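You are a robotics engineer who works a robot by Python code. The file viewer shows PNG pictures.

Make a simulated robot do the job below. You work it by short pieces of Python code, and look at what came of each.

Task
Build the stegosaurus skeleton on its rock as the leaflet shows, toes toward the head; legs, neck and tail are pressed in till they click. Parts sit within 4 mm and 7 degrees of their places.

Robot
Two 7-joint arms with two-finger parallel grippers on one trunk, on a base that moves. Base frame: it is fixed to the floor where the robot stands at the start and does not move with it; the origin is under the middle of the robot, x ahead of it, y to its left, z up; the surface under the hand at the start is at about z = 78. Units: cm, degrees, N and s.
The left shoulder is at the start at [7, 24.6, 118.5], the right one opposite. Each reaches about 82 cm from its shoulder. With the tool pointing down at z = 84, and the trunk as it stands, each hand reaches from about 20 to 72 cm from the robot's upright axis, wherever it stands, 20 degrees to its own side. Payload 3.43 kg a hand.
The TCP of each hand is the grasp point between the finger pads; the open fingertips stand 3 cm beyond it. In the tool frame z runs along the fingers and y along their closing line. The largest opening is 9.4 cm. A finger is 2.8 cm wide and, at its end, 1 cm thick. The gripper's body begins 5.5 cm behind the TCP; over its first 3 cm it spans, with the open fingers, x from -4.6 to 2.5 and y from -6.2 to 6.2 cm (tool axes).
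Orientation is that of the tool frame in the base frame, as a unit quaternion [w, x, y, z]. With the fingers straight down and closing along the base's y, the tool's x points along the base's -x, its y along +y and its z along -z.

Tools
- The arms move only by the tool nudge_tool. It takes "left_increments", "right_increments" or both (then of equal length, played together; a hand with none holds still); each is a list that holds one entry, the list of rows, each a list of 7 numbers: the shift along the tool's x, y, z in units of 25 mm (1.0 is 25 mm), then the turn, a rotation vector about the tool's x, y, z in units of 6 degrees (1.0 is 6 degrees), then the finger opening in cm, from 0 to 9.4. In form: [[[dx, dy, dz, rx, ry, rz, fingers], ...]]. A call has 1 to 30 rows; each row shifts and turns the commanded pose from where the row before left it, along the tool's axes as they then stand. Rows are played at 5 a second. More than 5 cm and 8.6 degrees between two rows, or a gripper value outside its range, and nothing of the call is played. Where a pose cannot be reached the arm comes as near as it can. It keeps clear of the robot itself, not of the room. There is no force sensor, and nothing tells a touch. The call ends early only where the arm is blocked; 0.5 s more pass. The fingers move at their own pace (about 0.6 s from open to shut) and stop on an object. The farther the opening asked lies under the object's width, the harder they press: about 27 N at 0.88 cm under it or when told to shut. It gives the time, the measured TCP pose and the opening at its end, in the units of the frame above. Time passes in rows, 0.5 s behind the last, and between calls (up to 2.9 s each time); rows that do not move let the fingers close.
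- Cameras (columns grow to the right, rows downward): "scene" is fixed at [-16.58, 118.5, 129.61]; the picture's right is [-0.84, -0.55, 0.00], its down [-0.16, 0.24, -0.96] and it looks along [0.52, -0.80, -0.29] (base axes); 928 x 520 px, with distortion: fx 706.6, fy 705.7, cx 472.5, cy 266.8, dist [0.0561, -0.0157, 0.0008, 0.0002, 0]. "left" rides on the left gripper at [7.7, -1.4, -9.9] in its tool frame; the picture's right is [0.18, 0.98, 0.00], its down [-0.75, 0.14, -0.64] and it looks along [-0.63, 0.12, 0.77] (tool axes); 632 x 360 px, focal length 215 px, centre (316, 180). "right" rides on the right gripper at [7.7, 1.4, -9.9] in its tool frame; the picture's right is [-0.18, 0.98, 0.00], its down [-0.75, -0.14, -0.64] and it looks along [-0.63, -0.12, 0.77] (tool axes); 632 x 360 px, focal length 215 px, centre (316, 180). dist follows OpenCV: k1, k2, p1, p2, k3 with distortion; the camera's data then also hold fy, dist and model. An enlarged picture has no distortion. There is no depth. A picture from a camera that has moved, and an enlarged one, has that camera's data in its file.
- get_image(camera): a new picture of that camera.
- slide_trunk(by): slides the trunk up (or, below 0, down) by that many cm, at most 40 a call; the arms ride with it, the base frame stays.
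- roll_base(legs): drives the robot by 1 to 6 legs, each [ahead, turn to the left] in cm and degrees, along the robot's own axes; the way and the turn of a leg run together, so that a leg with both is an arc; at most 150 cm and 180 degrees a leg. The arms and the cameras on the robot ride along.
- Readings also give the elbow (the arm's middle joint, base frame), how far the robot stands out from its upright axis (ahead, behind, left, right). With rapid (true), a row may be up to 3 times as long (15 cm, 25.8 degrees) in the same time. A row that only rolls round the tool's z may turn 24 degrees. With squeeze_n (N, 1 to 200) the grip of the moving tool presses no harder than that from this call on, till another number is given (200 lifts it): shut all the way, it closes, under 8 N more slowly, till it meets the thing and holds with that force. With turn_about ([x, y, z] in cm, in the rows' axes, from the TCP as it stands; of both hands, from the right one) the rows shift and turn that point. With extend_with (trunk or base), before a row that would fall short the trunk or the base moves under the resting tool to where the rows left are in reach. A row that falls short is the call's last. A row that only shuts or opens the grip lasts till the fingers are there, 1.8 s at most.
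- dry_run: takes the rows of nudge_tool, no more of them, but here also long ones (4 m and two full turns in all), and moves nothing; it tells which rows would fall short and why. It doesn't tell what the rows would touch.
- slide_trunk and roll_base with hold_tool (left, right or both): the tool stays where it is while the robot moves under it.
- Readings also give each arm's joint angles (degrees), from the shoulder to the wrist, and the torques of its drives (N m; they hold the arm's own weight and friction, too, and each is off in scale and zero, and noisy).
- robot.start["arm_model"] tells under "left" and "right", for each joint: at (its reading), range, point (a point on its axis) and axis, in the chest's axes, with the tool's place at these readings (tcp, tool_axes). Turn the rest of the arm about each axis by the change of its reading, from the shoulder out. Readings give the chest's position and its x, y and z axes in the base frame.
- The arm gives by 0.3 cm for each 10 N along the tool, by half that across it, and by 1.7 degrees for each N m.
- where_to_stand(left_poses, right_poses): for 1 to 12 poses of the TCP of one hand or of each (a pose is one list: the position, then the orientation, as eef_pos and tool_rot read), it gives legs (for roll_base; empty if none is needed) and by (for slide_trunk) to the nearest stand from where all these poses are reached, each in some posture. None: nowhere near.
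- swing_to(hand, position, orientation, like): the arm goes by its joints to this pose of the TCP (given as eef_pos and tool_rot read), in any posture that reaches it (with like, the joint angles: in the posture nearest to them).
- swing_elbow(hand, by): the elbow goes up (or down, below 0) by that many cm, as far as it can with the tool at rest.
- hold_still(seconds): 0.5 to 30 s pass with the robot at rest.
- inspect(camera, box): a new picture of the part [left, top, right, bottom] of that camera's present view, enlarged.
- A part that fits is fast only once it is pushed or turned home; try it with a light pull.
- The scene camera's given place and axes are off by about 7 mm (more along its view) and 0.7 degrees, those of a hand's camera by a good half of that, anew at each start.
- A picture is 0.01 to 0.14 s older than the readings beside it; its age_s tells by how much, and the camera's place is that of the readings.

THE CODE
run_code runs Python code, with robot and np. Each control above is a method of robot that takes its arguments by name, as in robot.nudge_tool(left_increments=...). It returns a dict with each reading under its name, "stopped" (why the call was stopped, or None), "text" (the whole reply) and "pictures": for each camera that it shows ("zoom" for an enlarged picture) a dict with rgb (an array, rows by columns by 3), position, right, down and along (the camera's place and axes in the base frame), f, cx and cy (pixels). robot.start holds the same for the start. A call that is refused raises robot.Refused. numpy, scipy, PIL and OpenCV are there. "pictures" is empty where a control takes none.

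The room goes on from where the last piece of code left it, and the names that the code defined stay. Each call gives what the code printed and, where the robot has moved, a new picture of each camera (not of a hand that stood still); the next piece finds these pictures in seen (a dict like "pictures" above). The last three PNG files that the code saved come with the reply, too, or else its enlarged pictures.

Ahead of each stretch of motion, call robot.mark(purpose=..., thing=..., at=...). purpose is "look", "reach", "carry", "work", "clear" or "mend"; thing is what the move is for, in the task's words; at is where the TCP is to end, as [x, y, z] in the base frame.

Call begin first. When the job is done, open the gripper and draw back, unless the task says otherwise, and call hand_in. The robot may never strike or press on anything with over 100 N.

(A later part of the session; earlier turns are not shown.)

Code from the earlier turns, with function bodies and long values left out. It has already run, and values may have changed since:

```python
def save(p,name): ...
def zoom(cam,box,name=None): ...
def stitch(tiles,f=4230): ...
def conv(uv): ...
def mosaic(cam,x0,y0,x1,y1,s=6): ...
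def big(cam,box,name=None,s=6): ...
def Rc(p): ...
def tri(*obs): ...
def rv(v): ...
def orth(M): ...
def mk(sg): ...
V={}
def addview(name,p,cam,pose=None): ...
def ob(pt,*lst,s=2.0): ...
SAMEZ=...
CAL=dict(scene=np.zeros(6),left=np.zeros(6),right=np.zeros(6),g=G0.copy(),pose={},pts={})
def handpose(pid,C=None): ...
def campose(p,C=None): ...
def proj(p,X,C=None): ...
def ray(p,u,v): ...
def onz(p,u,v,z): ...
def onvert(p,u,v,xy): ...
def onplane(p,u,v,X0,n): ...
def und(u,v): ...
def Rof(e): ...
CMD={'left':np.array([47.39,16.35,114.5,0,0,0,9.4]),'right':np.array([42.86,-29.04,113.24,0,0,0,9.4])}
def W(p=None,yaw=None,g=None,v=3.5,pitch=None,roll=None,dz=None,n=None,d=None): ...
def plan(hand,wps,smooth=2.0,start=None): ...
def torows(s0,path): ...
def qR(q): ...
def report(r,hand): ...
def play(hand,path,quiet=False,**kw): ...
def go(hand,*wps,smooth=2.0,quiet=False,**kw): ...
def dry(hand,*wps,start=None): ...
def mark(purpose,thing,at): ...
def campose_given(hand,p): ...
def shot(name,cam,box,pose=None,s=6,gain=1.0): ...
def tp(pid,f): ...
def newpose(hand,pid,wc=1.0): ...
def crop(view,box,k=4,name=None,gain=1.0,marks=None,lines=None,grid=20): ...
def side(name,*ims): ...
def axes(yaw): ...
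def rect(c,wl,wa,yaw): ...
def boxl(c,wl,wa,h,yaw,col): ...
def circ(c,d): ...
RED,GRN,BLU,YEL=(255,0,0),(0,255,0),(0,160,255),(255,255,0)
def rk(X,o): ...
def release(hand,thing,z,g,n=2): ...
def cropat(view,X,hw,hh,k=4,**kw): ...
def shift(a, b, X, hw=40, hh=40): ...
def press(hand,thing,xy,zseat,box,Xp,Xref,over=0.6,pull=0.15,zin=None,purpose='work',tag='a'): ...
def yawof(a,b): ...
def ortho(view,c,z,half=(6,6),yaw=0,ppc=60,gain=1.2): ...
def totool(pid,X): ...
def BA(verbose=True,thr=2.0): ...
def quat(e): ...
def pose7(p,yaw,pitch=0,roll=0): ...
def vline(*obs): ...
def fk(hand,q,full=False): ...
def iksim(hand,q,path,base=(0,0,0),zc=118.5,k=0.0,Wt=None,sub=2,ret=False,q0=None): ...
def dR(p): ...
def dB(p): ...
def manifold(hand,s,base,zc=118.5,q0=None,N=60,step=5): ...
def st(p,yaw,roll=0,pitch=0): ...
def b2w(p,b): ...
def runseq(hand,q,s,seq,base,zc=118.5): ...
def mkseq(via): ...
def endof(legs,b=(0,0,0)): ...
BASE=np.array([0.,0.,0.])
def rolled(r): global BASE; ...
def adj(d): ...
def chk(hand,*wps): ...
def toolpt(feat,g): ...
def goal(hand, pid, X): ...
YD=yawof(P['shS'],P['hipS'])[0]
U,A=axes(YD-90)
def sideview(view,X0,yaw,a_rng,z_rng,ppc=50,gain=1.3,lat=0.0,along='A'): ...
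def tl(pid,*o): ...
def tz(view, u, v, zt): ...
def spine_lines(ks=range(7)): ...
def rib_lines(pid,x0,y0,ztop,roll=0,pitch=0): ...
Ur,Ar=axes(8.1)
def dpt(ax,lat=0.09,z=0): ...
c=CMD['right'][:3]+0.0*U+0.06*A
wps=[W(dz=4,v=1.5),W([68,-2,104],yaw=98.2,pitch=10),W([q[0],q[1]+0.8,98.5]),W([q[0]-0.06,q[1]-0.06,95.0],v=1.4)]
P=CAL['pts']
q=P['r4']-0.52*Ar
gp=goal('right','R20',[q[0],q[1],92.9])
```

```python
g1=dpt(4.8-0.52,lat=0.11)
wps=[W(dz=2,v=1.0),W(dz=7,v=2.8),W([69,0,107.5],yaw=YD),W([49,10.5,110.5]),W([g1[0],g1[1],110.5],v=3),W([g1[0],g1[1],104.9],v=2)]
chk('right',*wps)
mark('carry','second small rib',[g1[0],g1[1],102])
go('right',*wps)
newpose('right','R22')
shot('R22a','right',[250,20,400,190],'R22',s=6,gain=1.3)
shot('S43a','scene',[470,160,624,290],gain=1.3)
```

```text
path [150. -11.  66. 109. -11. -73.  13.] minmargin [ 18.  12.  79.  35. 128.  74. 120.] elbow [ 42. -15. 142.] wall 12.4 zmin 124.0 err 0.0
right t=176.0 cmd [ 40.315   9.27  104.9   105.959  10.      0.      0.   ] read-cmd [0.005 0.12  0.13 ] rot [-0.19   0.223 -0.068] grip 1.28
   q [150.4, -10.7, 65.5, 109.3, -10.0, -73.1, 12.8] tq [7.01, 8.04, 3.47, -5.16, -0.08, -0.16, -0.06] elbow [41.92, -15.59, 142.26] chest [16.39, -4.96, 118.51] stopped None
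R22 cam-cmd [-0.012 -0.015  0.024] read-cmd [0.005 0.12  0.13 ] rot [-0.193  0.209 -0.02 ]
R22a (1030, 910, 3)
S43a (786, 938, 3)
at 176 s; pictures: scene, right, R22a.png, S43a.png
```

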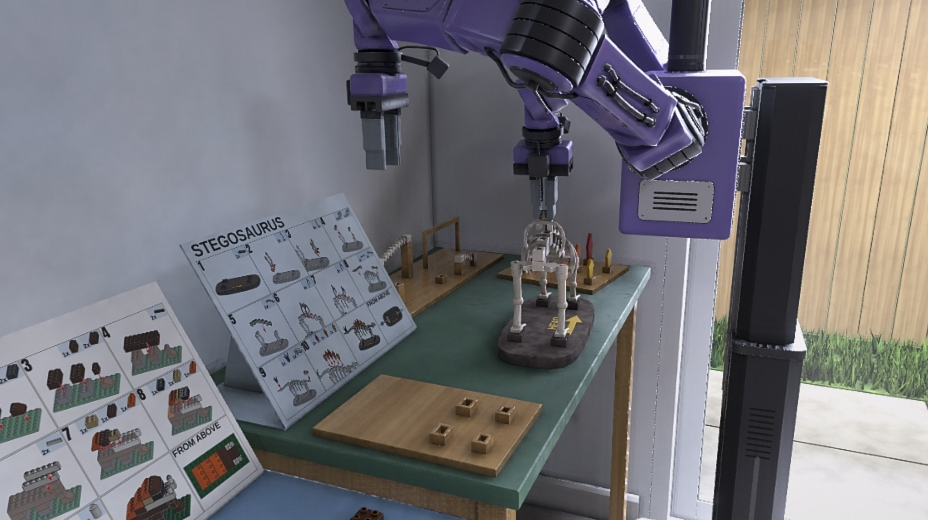

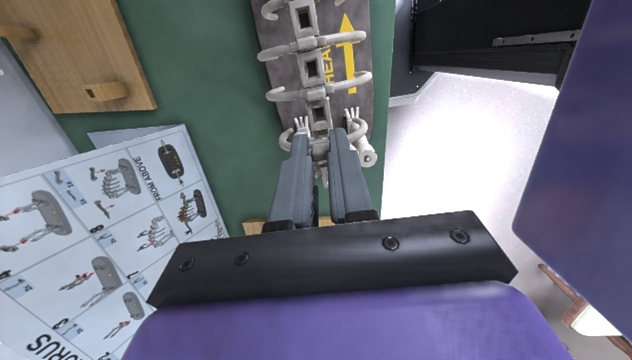

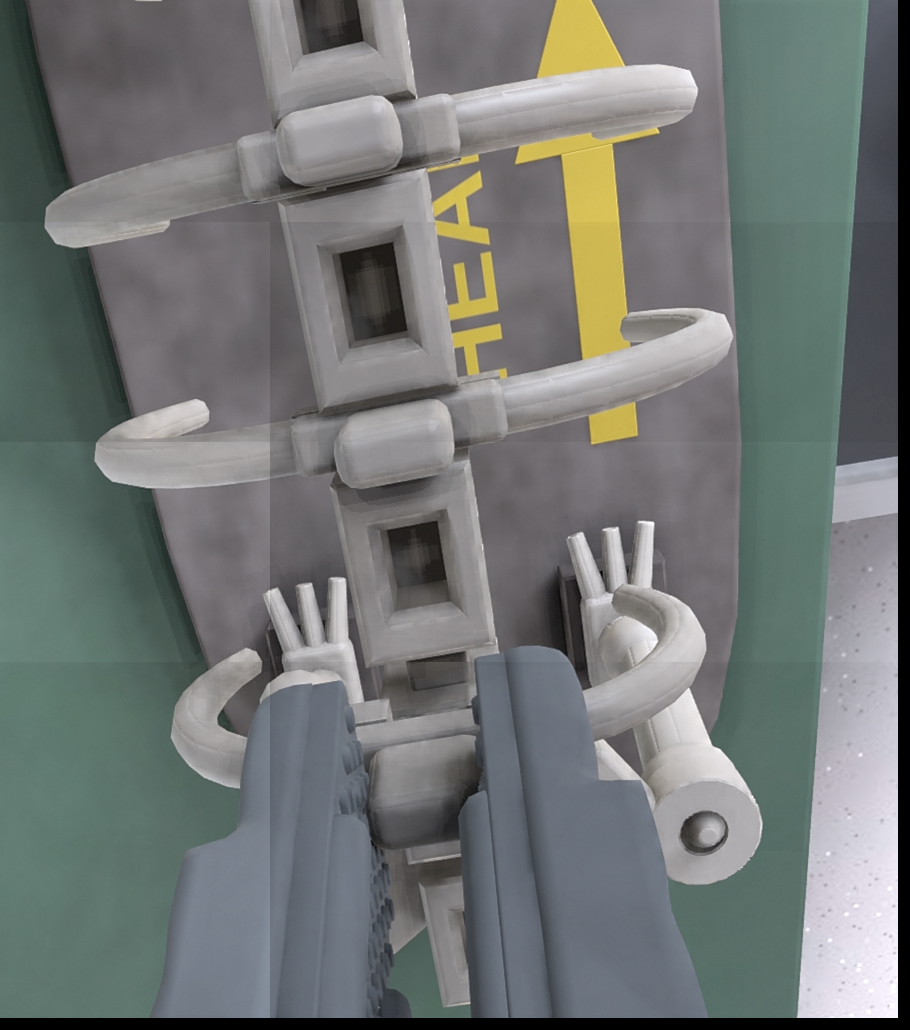

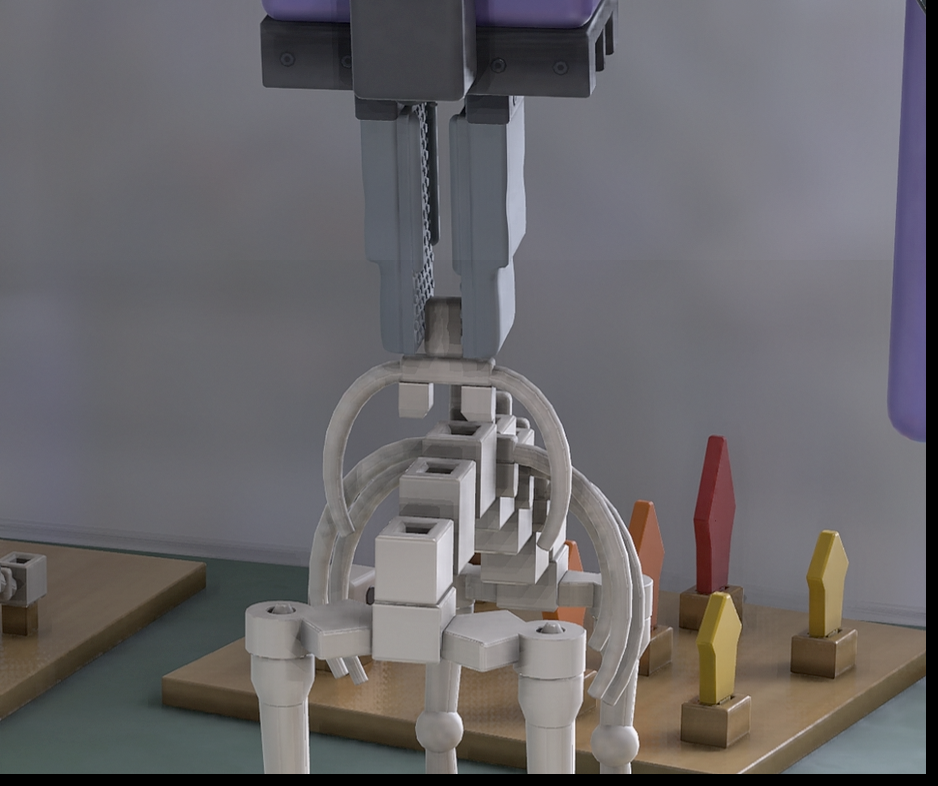

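```python
for n,uv in dict(aL=(514,164),aB1=(592,444),aB2=(638,436),pHN=(707,834),d3=(371,295),d2=(414,573)).items(): ob(n,('R22a',*uv))
for f,uv in zip(['b1','b3','b4'],[(287,59),(499,65),(561,67)]): ob('T:R22:'+f,('S43a',*uv))
BA(verbose=False);P=CAL['pts']
for n in ['d2','d3','d4','d5']: print(n,rk(P[n],P['hipS']))
print(handpose('R22')[0]-CMD['right'][:3])
for o in [(('R22a',623,598),('S43a',545,546)),(('R22a',253,659),('S43a',348,531))]:
    X,e=tri(*[(V[v],a,b) for v,a,b in o]);print('tip',rk(X,dpt(4.8)),e)
rl,f=rib_lines('R22',0.19,0.0,1.95,roll=0,pitch=-10)
print('cheek centre',rk(f(0,0,3.55),dpt(4.8)),rk(f(0,0,7.4),dpt(4.8)))
side('a',crop('R22a',[290,450,560,900],2,lines=spine_lines()+rl,gain=1.2),crop('S43a',[370,280,530,510],4,lines=spine_lines()+rl,gain=1.2))
```

```text
out ('L11b', 'pFF', 366, 424, 2.0) [0.743 4.227]
  out ('R2b', 'pHN', 608, 290, 2.0) [ 0.204 -4.028]
d2 [0.095 6.395 3.297]
d3 [0.071 9.662 2.921]
d4 [ 0.1   12.84   1.512]
d5 [ 0.1   16.018 -0.197]
[0.053 0.013 0.108]
tip [-2.959 -0.029 95.835] [0.03, 0.03]
tip [ 3.005  0.021 95.861] [0.06, 0.06]
cheek centre [ 0.052  0.022 99.572] [ 0.035  0.032 95.722]
at 176 s; pictures: a.png
```

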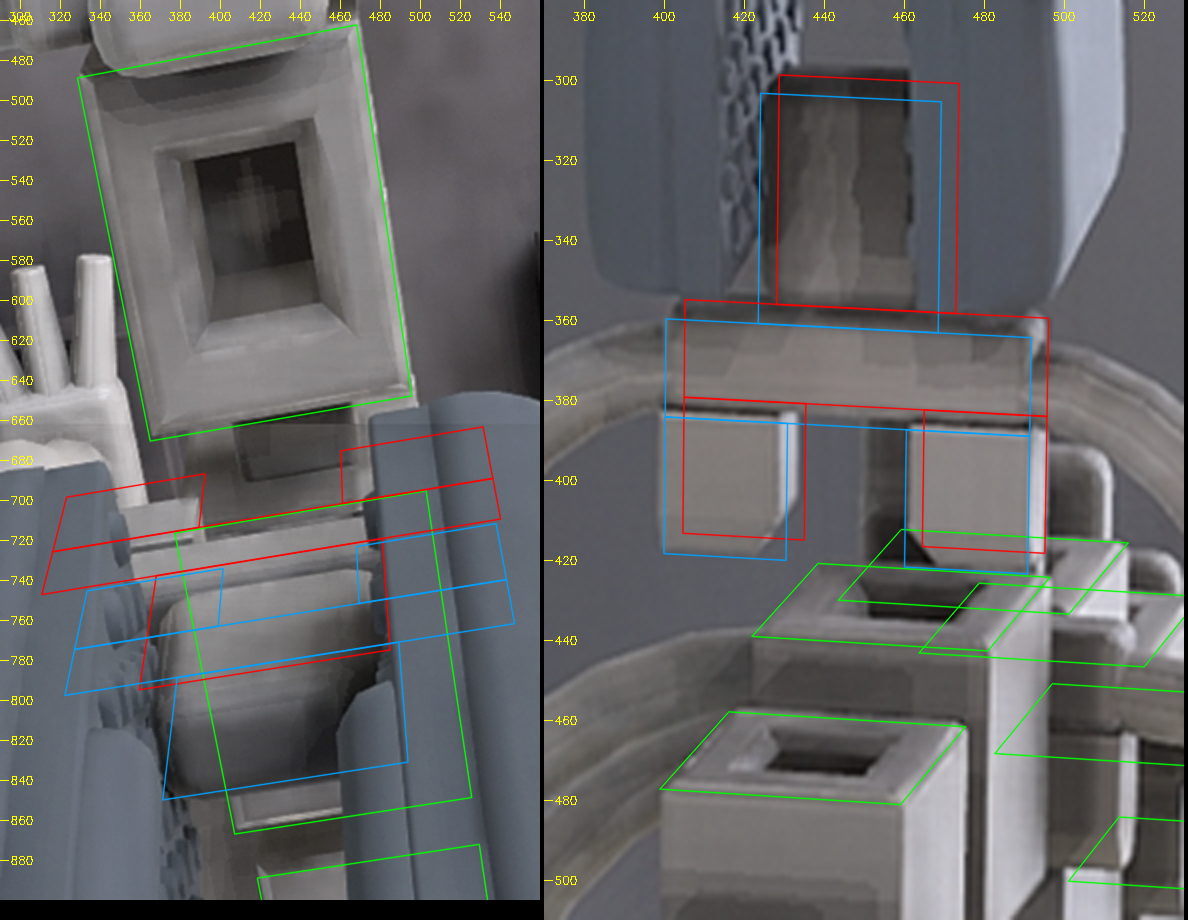

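```python
c=CMD['right'][:3]-0.06*U+0.08*A
go('right',W([c[0],c[1],104.4],n=1.2),W([c[0],c[1],101.93],v=0.55),smooth=1)
newpose('right','R23')
shot('R23a','right',[250,60,400,190],'R23',s=6,gain=1.3)
shot('S44a','scene',[470,190,624,290],gain=1.3)
```

```text
right t=177.8 cmd [ 40.279   9.177 101.93  105.959  10.      0.      0.   ] read-cmd [-0.069  0.073  0.14 ] rot [-0.19   0.223 -0.068] grip 1.28
   q [148.7, -13.7, 63.7, 110.2, -13.2, -67.8, 12.3] tq [7.46, 7.96, 3.52, -4.86, 0.01, -0.12, -0.02] elbow [42.03, -14.11, 141.48] chest [16.38, -4.97, 118.51] stopped None
R23 cam-cmd [ 0.07  -0.1    0.085] read-cmd [-0.069  0.073  0.14 ] rot [-0.188  0.233 -0.045]
R23a (790, 910, 3)
S44a (607, 938, 3)
at 178 s; pictures: scene, right, R23a.png, S44a.png
```

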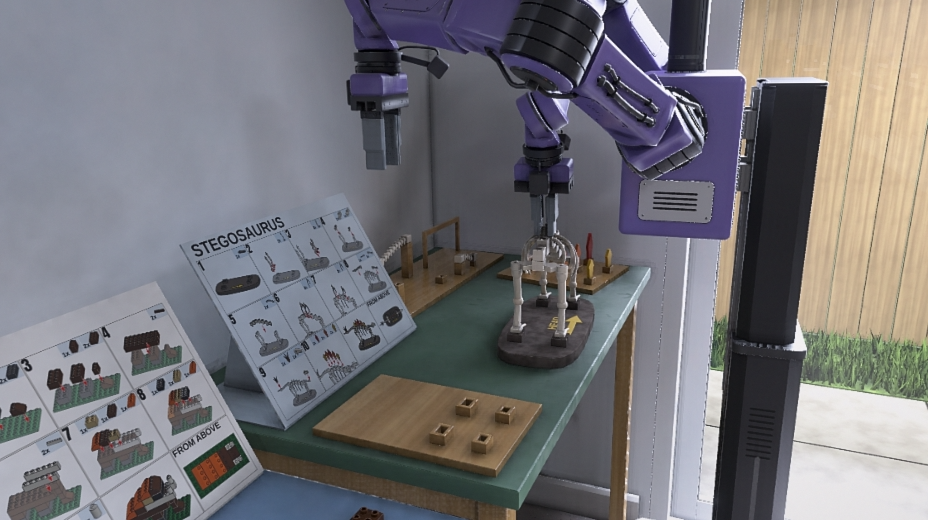

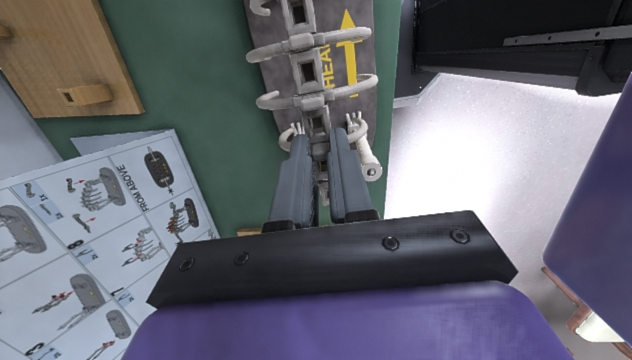

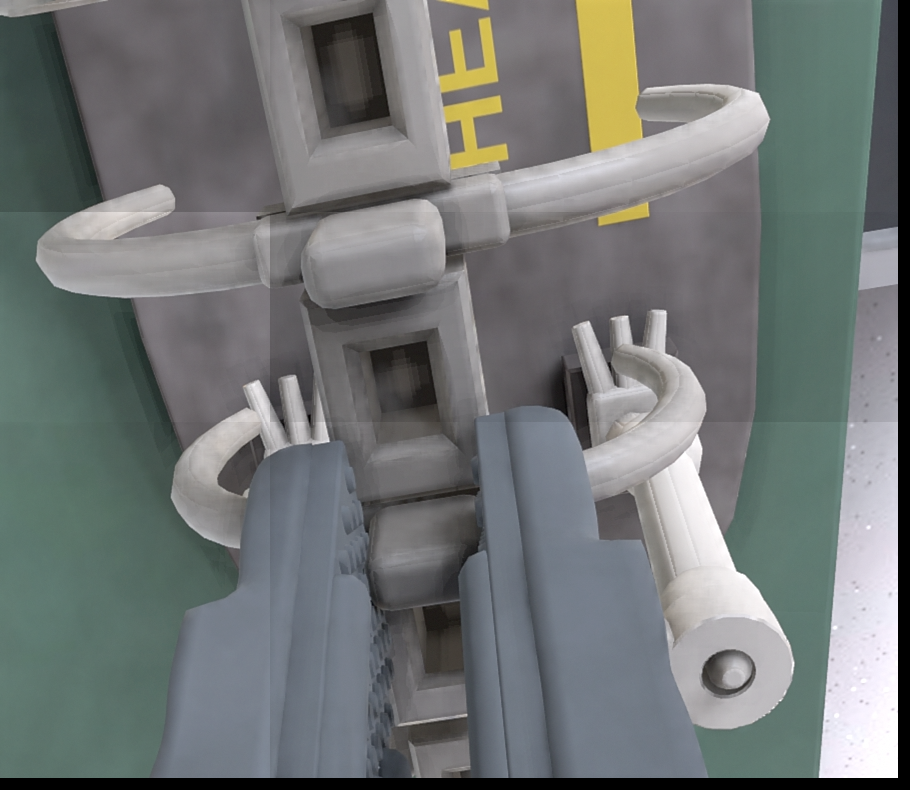

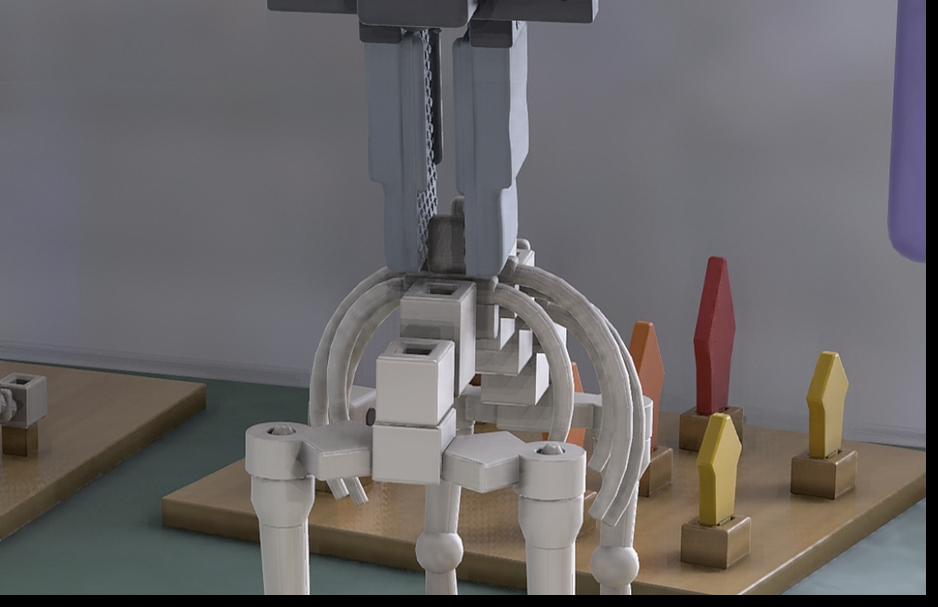

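```python
release('right','second small rib',101.86,2.8)
shot('S45a','scene',[470,190,624,290],gain=1.3)
print('rib settle',shift('S44a','S45a',dpt(4.8,z=95)-3.5*U,15,25))
q=P['tailR']
wps=[W(dz=3,v=1.5),W([66,2,102],yaw=98.0,pitch=0,g=3.6),W([q[0],q[1],97]),W([q[0]-0.04,q[1]-0.04,93.6],v=1.4)]
chk('right',*wps)
mark('reach','tail',[q[0],q[1],90.8])
go('right',*wps)
newpose('right','R24')
shot('R24a','right',[265,90,375,225],'R24',s=6,gain=1.3)
shot('S46a','scene',[350,160,504,290],gain=1.5)
```

```text
S45a (607, 938, 3)
rib settle [-0.235  1.157  0.958]
   path [104.  13.  40.  48. -23. -81. -40.] minmargin [ 20.   9.  82.  34. 139.  81. 132.] elbow [ 58. -24. 123.] wall 21.7 zmin 123.0 err 0.0
right t=183.2 cmd [85.541 -7.758 93.6   98.     0.     0.     3.6  ] read-cmd [ 0.099  0.108 -0.13 ] rot [-0.023  0.323 -0.135] grip 3.57
   q [103.6, 12.3, 39.0, 47.1, -21.4, -80.7, -40.6] tq [18.47, -0.25, 3.89, -4.98, -0.11, -0.02, -0.07] elbow [58.08, -23.9, 122.93] chest [16.41, -4.98, 118.52] stopped None
R24 cam-cmd [ 0.108 -0.089 -0.146] read-cmd [ 0.099  0.108 -0.13 ] rot [-0.029  0.262 -0.134]
R24a (820, 670, 3)
S46a (786, 938, 3)
at 183 s; pictures: scene, right, S45a.png, R24a.png, S46a.png
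```

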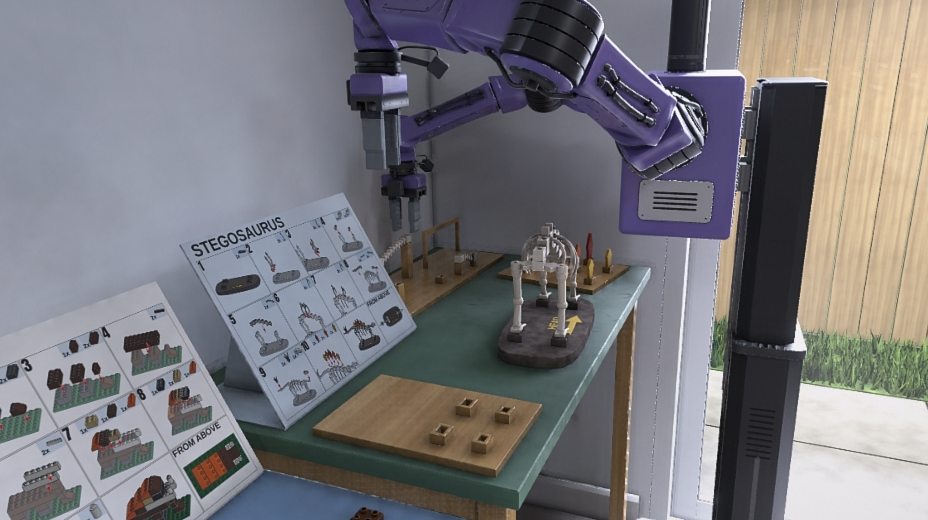

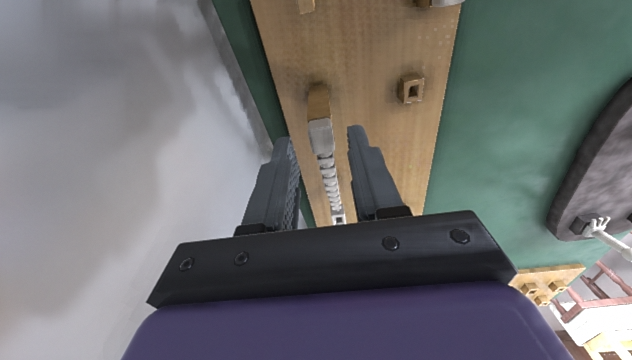

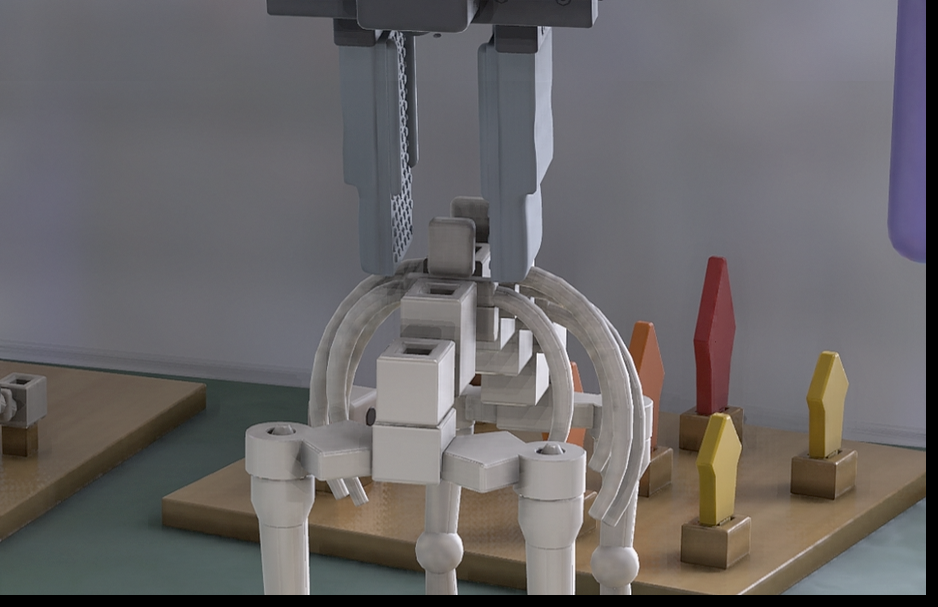

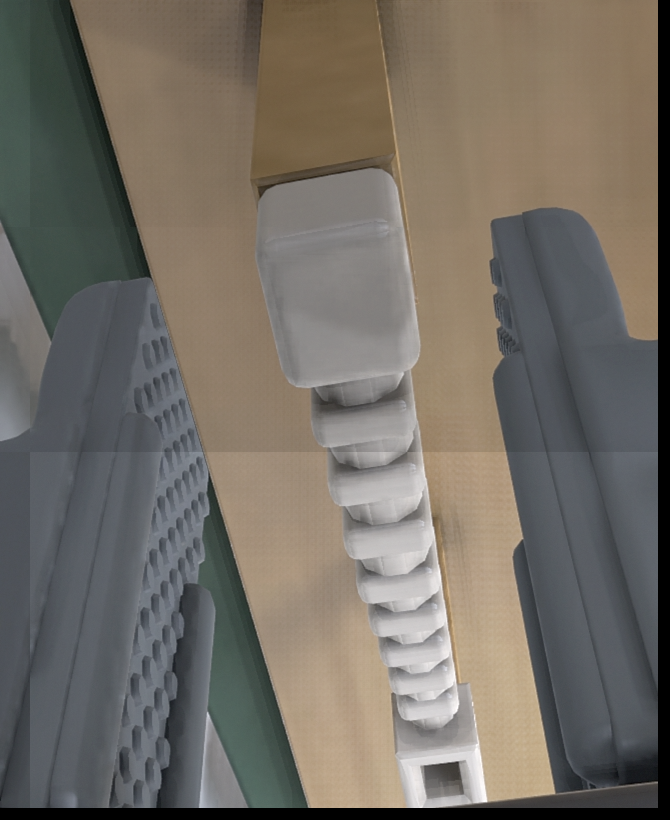

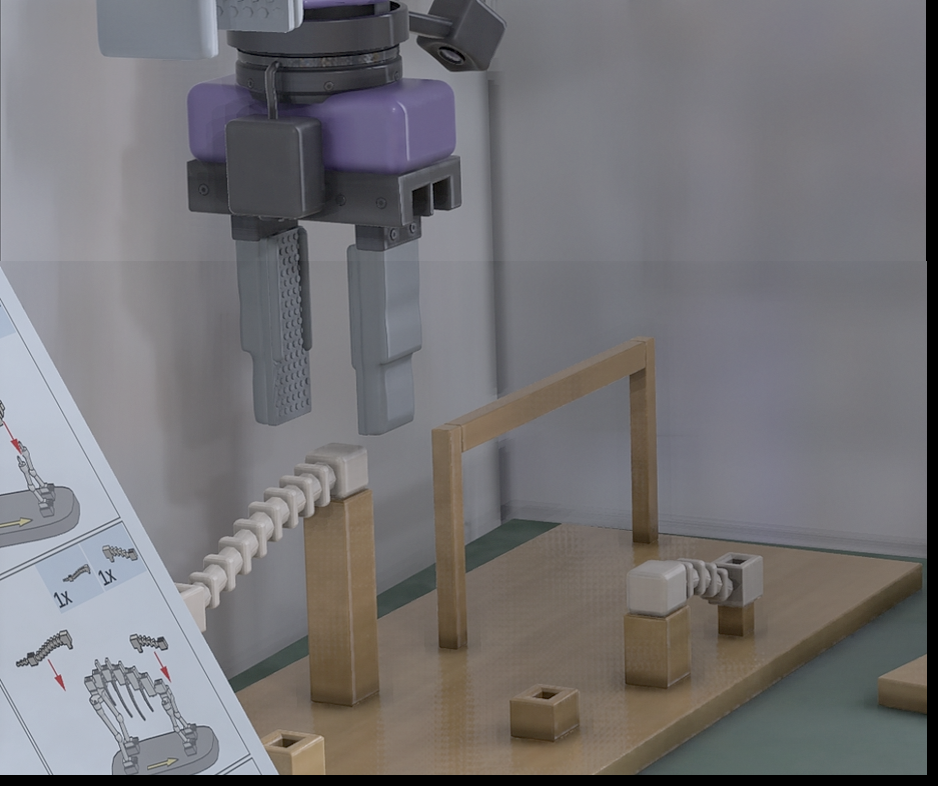

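```python
ob('tailR',('R24a',342,312),('S46a',338,449));ob('tailS',('R24a',443,780))
for f,uv in zip(['b1','b3','b4'],[(203,189),(341,200),(381,203)]): ob('T:R24:'+f,('S46a',*uv))
BA(verbose=False);P=CAL['pts']
print(P['tailR'],P['tailS'],yawof(P['tailR'],P['tailS']),handpose('R24')[0]-CMD['right'][:3])
X=onz(V['S46a'],351,706,79.12);print('stand',X,onvert(V['S46a'],347,501,X))
X=onz(V['S46a'],667,688,79.12);print('neck stand',X,onvert(V['S46a'],667,620,X))
ln=boxl(P['tailR'],1.8,2.2,1.8,8.0,RED)+boxl(P['neckR'],1.8,2.2,1.8,8.0,RED)
side('a',crop('R24a',[200,100,470,450],2,lines=ln,gain=1.2),crop('S46a',[280,420,400,540],5,lines=ln,gain=1.5),crop('S46a',[610,535,730,655],5,lines=ln,gain=1.5))
```

```text
out ('L11b', 'pFF', 366, 424, 2.0) [0.742 4.231]
  out ('R2b', 'pHN', 608, 290, 2.0) [ 0.195 -4.105]
[85.541 -7.685 89.367] [83.881  4.431 86.758] (np.float64(97.79949291567732), np.float64(12.229753477805556)) [ 0.086  0.012 -0.098]
stand [84.71  -6.929 79.12 ] [84.583 -7.031 87.544]
neck stand [ 75.277 -15.421  79.12 ] [ 75.237 -15.448  81.969]
at 183 s; pictures: a.png
```

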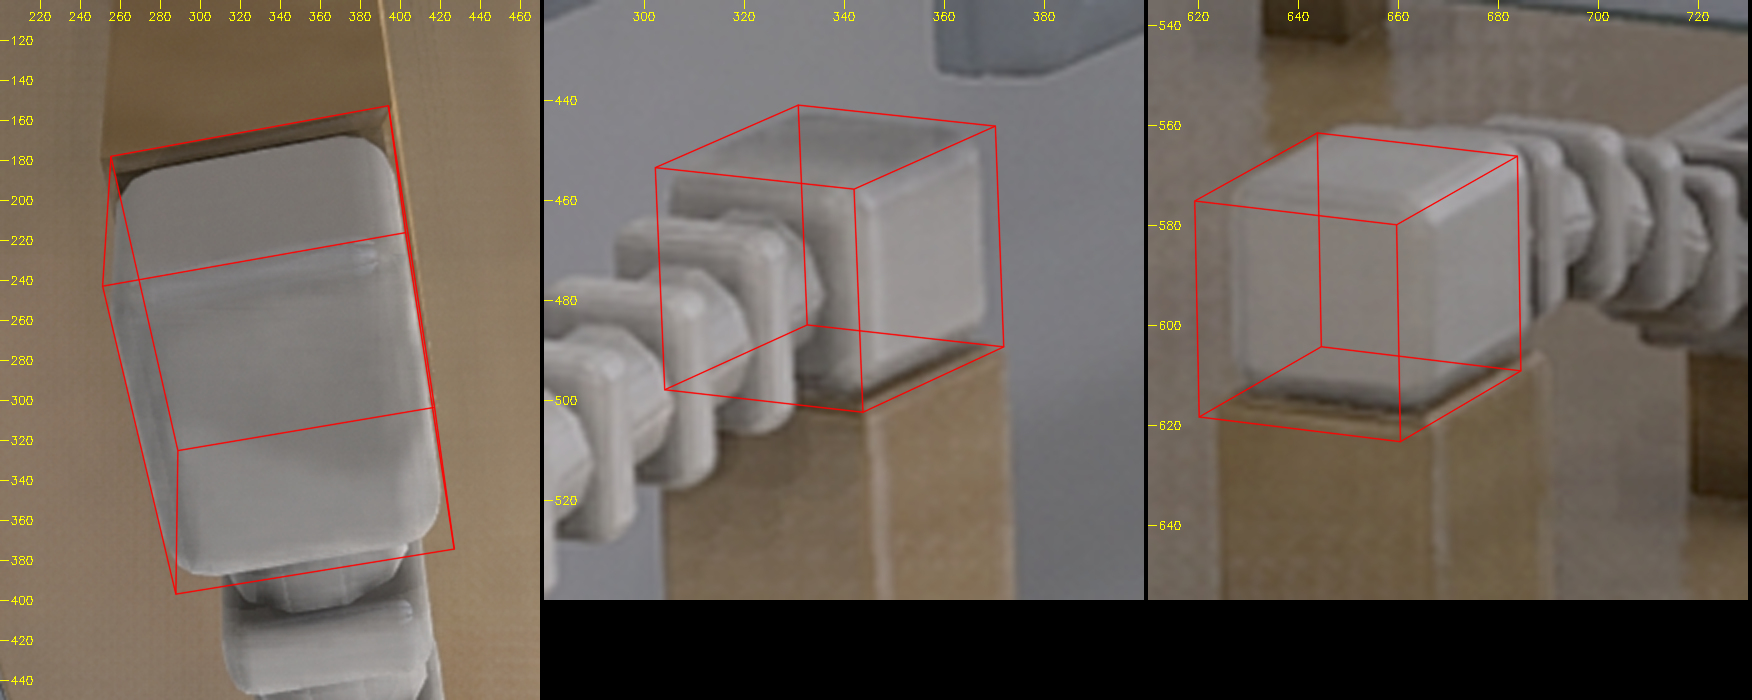

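```python
gp=goal('right','R24',[P['tailR'][0],P['tailR'][1],90.85]);print(gp)
go('right',W([gp[0],gp[1],92.6],v=0.8),W(gp,v=0.8),smooth=1,quiet=True)
go('right',W(g=0,n=1),smooth=0)
newpose('right','R25')
shot('R25a','right',[265,90,375,225],'R25',s=6,gain=1.3)
h0=dpt(0,lat=0.1)
wps=[W(dz=2,v=0.9),W(dz=6,v=2.4),W([66,-3,103],yaw=YD),W([47,14,104.5]),W([h0[0],h0[1],104.5],v=2.5),W([h0[0],h0[1],102.7],v=1.2)]
chk('right',*wps)
mark('carry','tail',[h0[0],h0[1],100.75])
go('right',*wps)
newpose('right','R26')
shot('R26a','right',[265,20,395,225],'R26',s=6,gain=1.3)
shot('S47a','scene',[460,170,614,310],gain=1.3)
```

```text
[85.454 -7.697 90.948]
right t=185.2 cmd [85.454 -7.697 90.948 98.     0.     0.     0.   ] read-cmd [ 0.006  0.097 -0.208] rot [-0.023  0.323 -0.135] grip 1.68
   q [100.6, 11.4, 38.4, 45.6, -22.2, -78.1, -41.9] tq [18.06, 0.33, 3.99, -4.8, 0.0, 0.0, -0.04] elbow [58.29, -23.55, 121.62] chest [16.4, -4.99, 118.52] stopped None
R25 cam-cmd [-0.005 -0.011 -0.251] read-cmd [ 0.006  0.097 -0.208] rot [-0.092  0.296 -0.071]
R25a (820, 670, 3)
   path [148. -14.  65. 108. -15. -58.   9.] minmargin [ 21.   9.  81.  36. 137.  80. 130.] elbow [ 42. -14. 141.] wall 19.5 zmin 122.0 err 0.0
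right t=190.6 cmd [ 39.125  13.383 102.7   105.959   0.      0.      0.   ] read-cmd [ 0.015 -0.023 -0.04 ] rot [-0.206  0.299  0.14 ] grip 1.68
   q [147.1, -13.4, 65.4, 107.9, -16.0, -59.3, 9.9] tq [7.31, 8.18, 3.61, -5.31, -0.04, 0.02, -0.1] elbow [42.43, -13.6, 140.8] chest [16.39, -4.97, 118.51] stopped None
R26 cam-cmd [ 0.087 -0.177  0.045] read-cmd [ 0.015 -0.023 -0.04 ] rot [-0.211  0.306  0.23 ]
R26a (1240, 790, 3)
S47a (846, 938, 3)
at 191 s; pictures: scene, right, R25a.png, R26a.png, S47a.png
```

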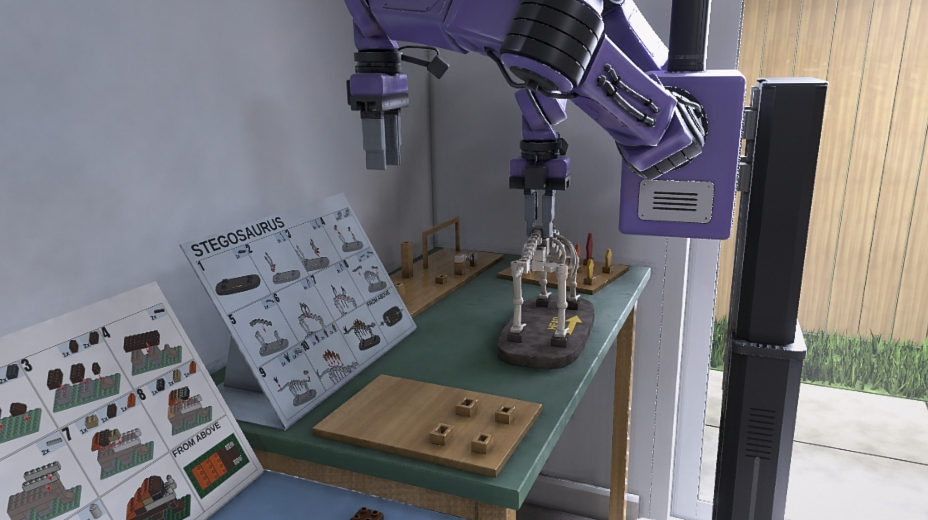

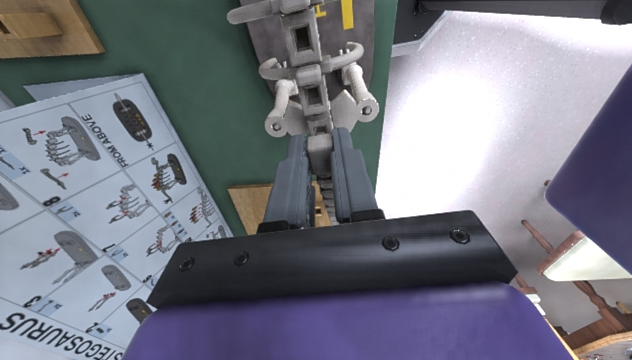

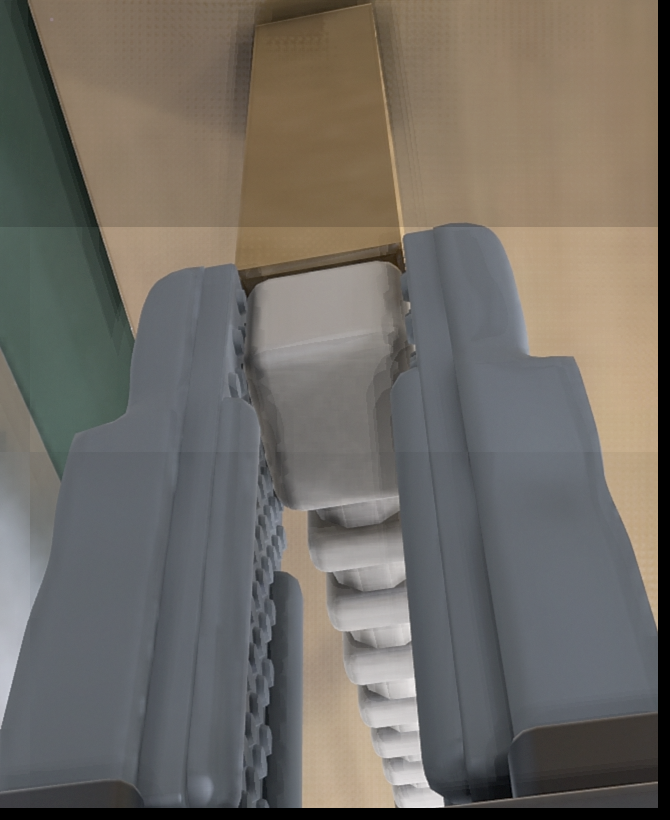

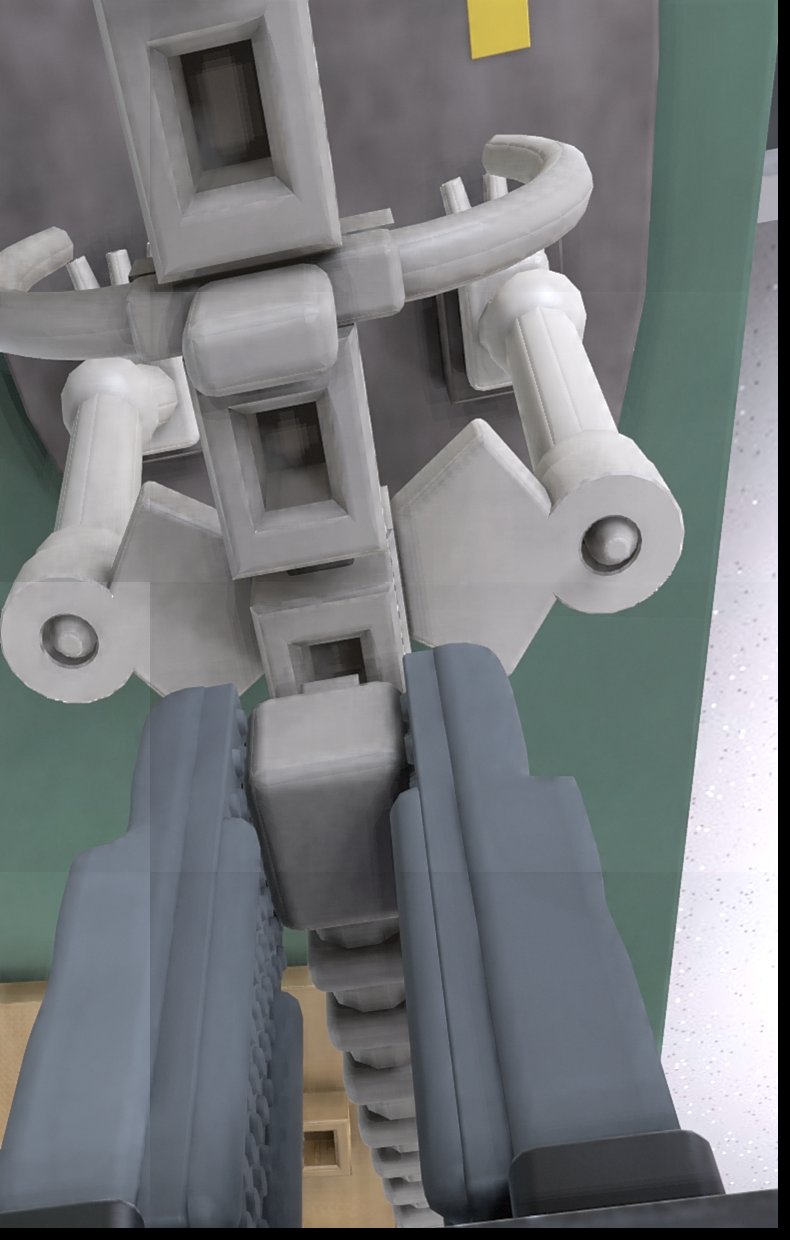

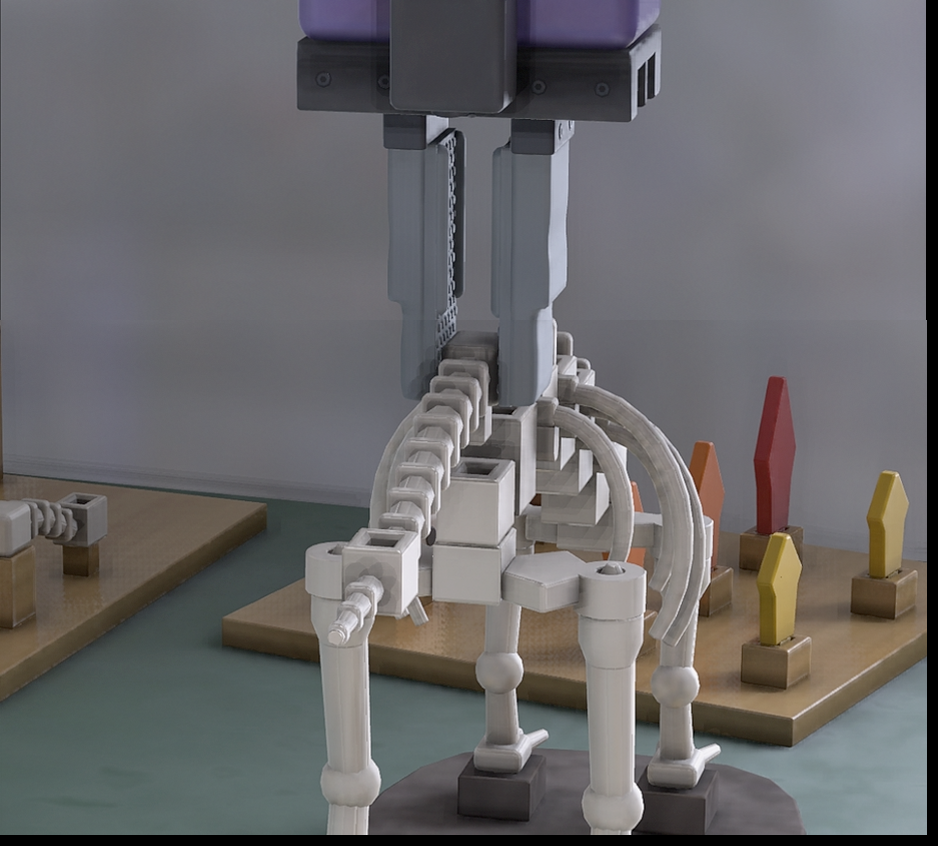

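```python
import inspect as _ins
print(CMD, BASE)
print([k for k in V.keys()][-20:])
P=CAL['pts']
for k in ['pHN','pHF','pFN','pFF','aT','aL','aR','aB1','aB2','neckR','neckS','eye']:
    print(k, P.get(k))
print(dpt(0), dpt(19.3))
```

```text
{'left': array([ 52.58 ,  37.641, 117.   ,  15.041,   0.   ,   0.   ,   4.   ]), 'right': array([ 39.125,  13.383, 102.7  , 105.959,   0.   ,   0.   ,   0.   ])} [16.46  -5.2   15.041]
['R17a', 'S39a', 'R18a', 'S40a', 'S41a', 'R19a', 'R20a', 'S42a', 'R20b', 'R21a', 'R22a', 'S43a', 'R23a', 'S44a', 'S45a', 'R24a', 'S46a', 'R25a', 'R26a', 'S47a']
pHN [35.209 12.209 94.813]
pHF [42.895 14.429 94.811]
pFN [41.445 -5.99  91.032]
pFF [47.235 -4.304 91.047]
aT [38.765 -2.117 80.195]
aL [39.371  1.883 80.193]
aR [36.121  0.954 80.19 ]
aB1 [36.511  7.845 80.19 ]
aB2 [35.365  7.517 80.183]
neckR [ 76.272 -15.935  83.752]
neckS [ 77.166 -23.399  82.274]
eye [ 62.146 -26.471  82.177]
[39.115 13.38   0.   ] [44.422 -5.176  0.   ]
at 191 s; pictures: none, as the robot has not moved
```

```python
print(V['R26a'].keys(), V['R26a']['rgb'].shape, V['S47a']['rgb'].shape)
from PIL import Image
Image.fromarray(V['R26a']['rgb']).save('a.png'); Image.fromarray(V['S47a']['rgb']).save('b.png')
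import dis
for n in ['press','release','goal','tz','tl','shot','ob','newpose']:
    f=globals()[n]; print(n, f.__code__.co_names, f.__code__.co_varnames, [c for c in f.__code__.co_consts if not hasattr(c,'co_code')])
```

```text
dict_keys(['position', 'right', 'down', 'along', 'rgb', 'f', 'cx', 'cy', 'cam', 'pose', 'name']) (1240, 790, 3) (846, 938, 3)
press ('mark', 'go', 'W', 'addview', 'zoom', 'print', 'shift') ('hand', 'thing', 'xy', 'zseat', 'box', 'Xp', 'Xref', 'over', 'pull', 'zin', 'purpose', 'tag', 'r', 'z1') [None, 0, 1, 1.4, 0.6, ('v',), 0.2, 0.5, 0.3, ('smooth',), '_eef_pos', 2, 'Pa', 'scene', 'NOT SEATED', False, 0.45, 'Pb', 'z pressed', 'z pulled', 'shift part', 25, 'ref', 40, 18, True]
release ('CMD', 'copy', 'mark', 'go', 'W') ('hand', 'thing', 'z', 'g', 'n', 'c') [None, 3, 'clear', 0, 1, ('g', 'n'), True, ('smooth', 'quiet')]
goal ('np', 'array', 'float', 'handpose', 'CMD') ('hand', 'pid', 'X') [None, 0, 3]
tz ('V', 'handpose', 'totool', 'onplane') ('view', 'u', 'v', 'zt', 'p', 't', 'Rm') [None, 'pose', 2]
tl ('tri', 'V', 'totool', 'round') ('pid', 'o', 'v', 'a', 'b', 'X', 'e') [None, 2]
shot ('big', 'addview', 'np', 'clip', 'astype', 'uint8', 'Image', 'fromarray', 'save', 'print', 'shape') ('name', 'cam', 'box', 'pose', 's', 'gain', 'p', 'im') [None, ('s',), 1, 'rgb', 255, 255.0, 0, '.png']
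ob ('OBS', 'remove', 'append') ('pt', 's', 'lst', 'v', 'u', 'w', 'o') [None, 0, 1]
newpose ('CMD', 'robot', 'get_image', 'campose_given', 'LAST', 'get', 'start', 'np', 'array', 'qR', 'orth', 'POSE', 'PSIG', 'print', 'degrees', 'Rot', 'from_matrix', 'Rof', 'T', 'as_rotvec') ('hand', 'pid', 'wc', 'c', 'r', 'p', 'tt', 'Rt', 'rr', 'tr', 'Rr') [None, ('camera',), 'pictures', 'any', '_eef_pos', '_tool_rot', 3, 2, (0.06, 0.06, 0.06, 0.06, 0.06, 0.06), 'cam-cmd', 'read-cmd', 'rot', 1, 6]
at 191 s; pictures: a.png, b.png
```

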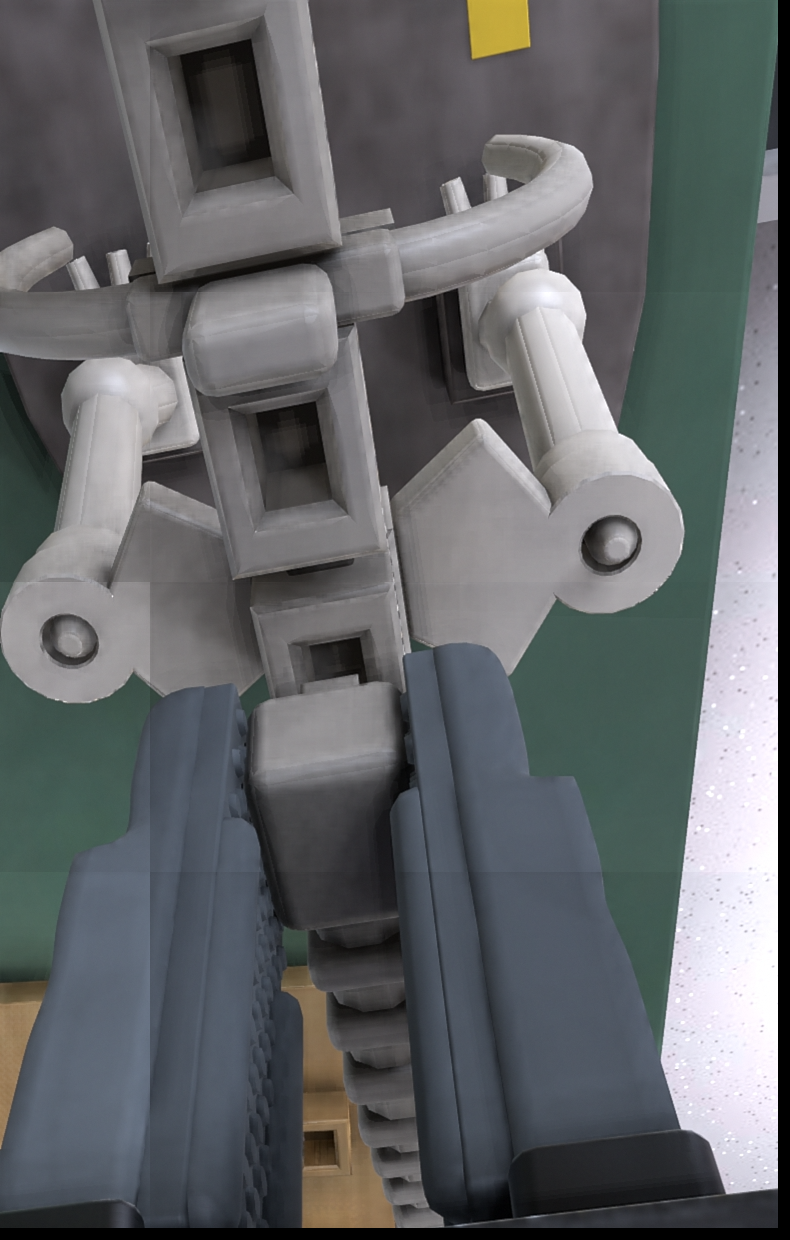

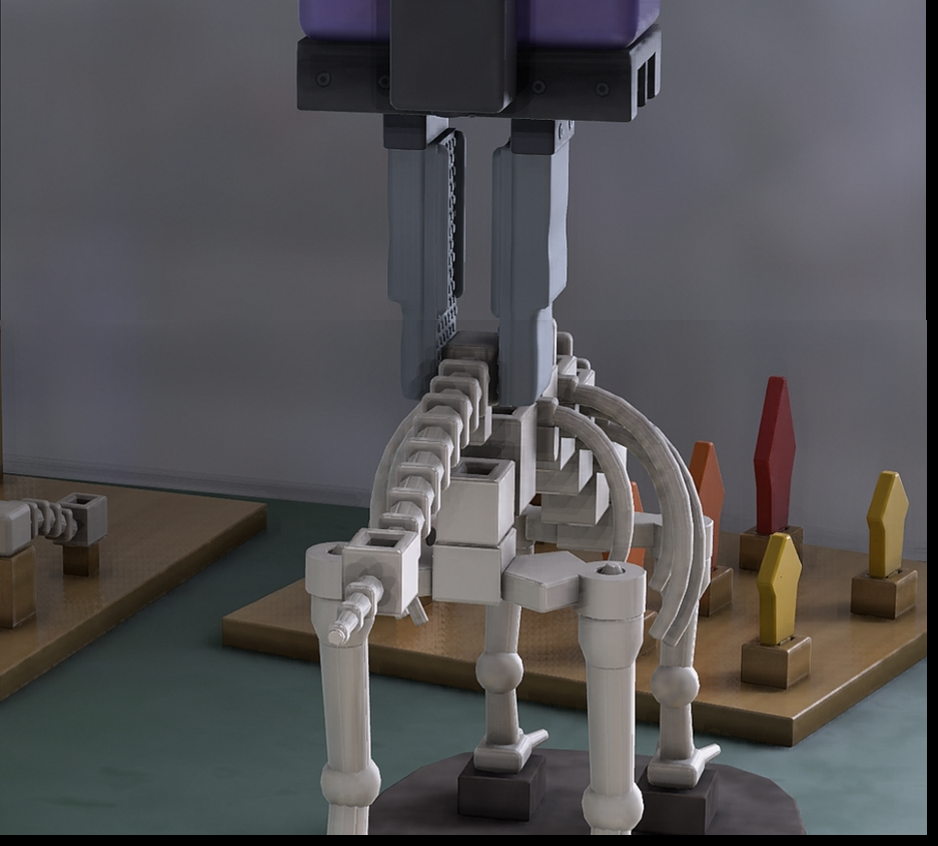

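```python
ob('pHN',('R26a',614,543)); ob('pHF',('R26a',68,642))
ob('aB1',('R26a',473,58)); ob('aB2',('R26a',530,47))
for k,uv in zip(['b1','b2','b3','b4'],[(322,79),(384,81),(538,86),(602,89)]):
    ob('T:R26:'+k,('S47a',)+uv)
ob('pHN',('S47a',613,566))
BA(verbose=False);P=CAL['pts']
print(handpose('R26'))
for zt in (4.3,4.4,4.5):
    a=tz('R26a',304,682,zt); b=tz('R26a',358,675,zt)
    print(zt,a,b)
t,Rm=handpose('R26')
for uv in [(289,645),(370,630),(251,607),(391,580)]:
    X=onz(V['R26a'],*uv,97.42); print(uv,X,totool('R26',X))
crop('R26a',[230,560,430,720],k=5,name='c1')
crop('S47a',[420,380,560,520],k=6,name='c2')
```

```text
out ('L11b', 'pFF', 366, 424, 2.0) [0.816 4.353]
  out ('R2b', 'pHN', 608, 290, 2.0) [ 0.219 -4.466]
(array([ 39.138,  13.344, 102.744]), array([[ 0.279, -0.96 , -0.005],
       [-0.96 , -0.279, -0.004],
       [ 0.002,  0.006, -1.   ]]))
4.3 [ 0.583 -0.297  4.3  ] [0.555 0.357 4.3  ]
4.4 [ 0.532 -0.307  4.4  ] [0.504 0.352 4.4  ]
4.5 [ 0.48  -0.317  4.5  ] [0.452 0.346 4.5  ]
(289, 645) [39.748 12.884 97.42 ] [ 0.6   -0.49   5.323]
(370, 630) [38.753 12.585 97.42 ] [0.61  0.549 5.329]
(251, 607) [40.262 12.421 97.42 ] [ 1.187 -0.854  5.322]
(391, 580) [38.581 11.91  97.42 ] [1.21  0.903 5.333]
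at 191 s; pictures: c1.png, c2.png
```

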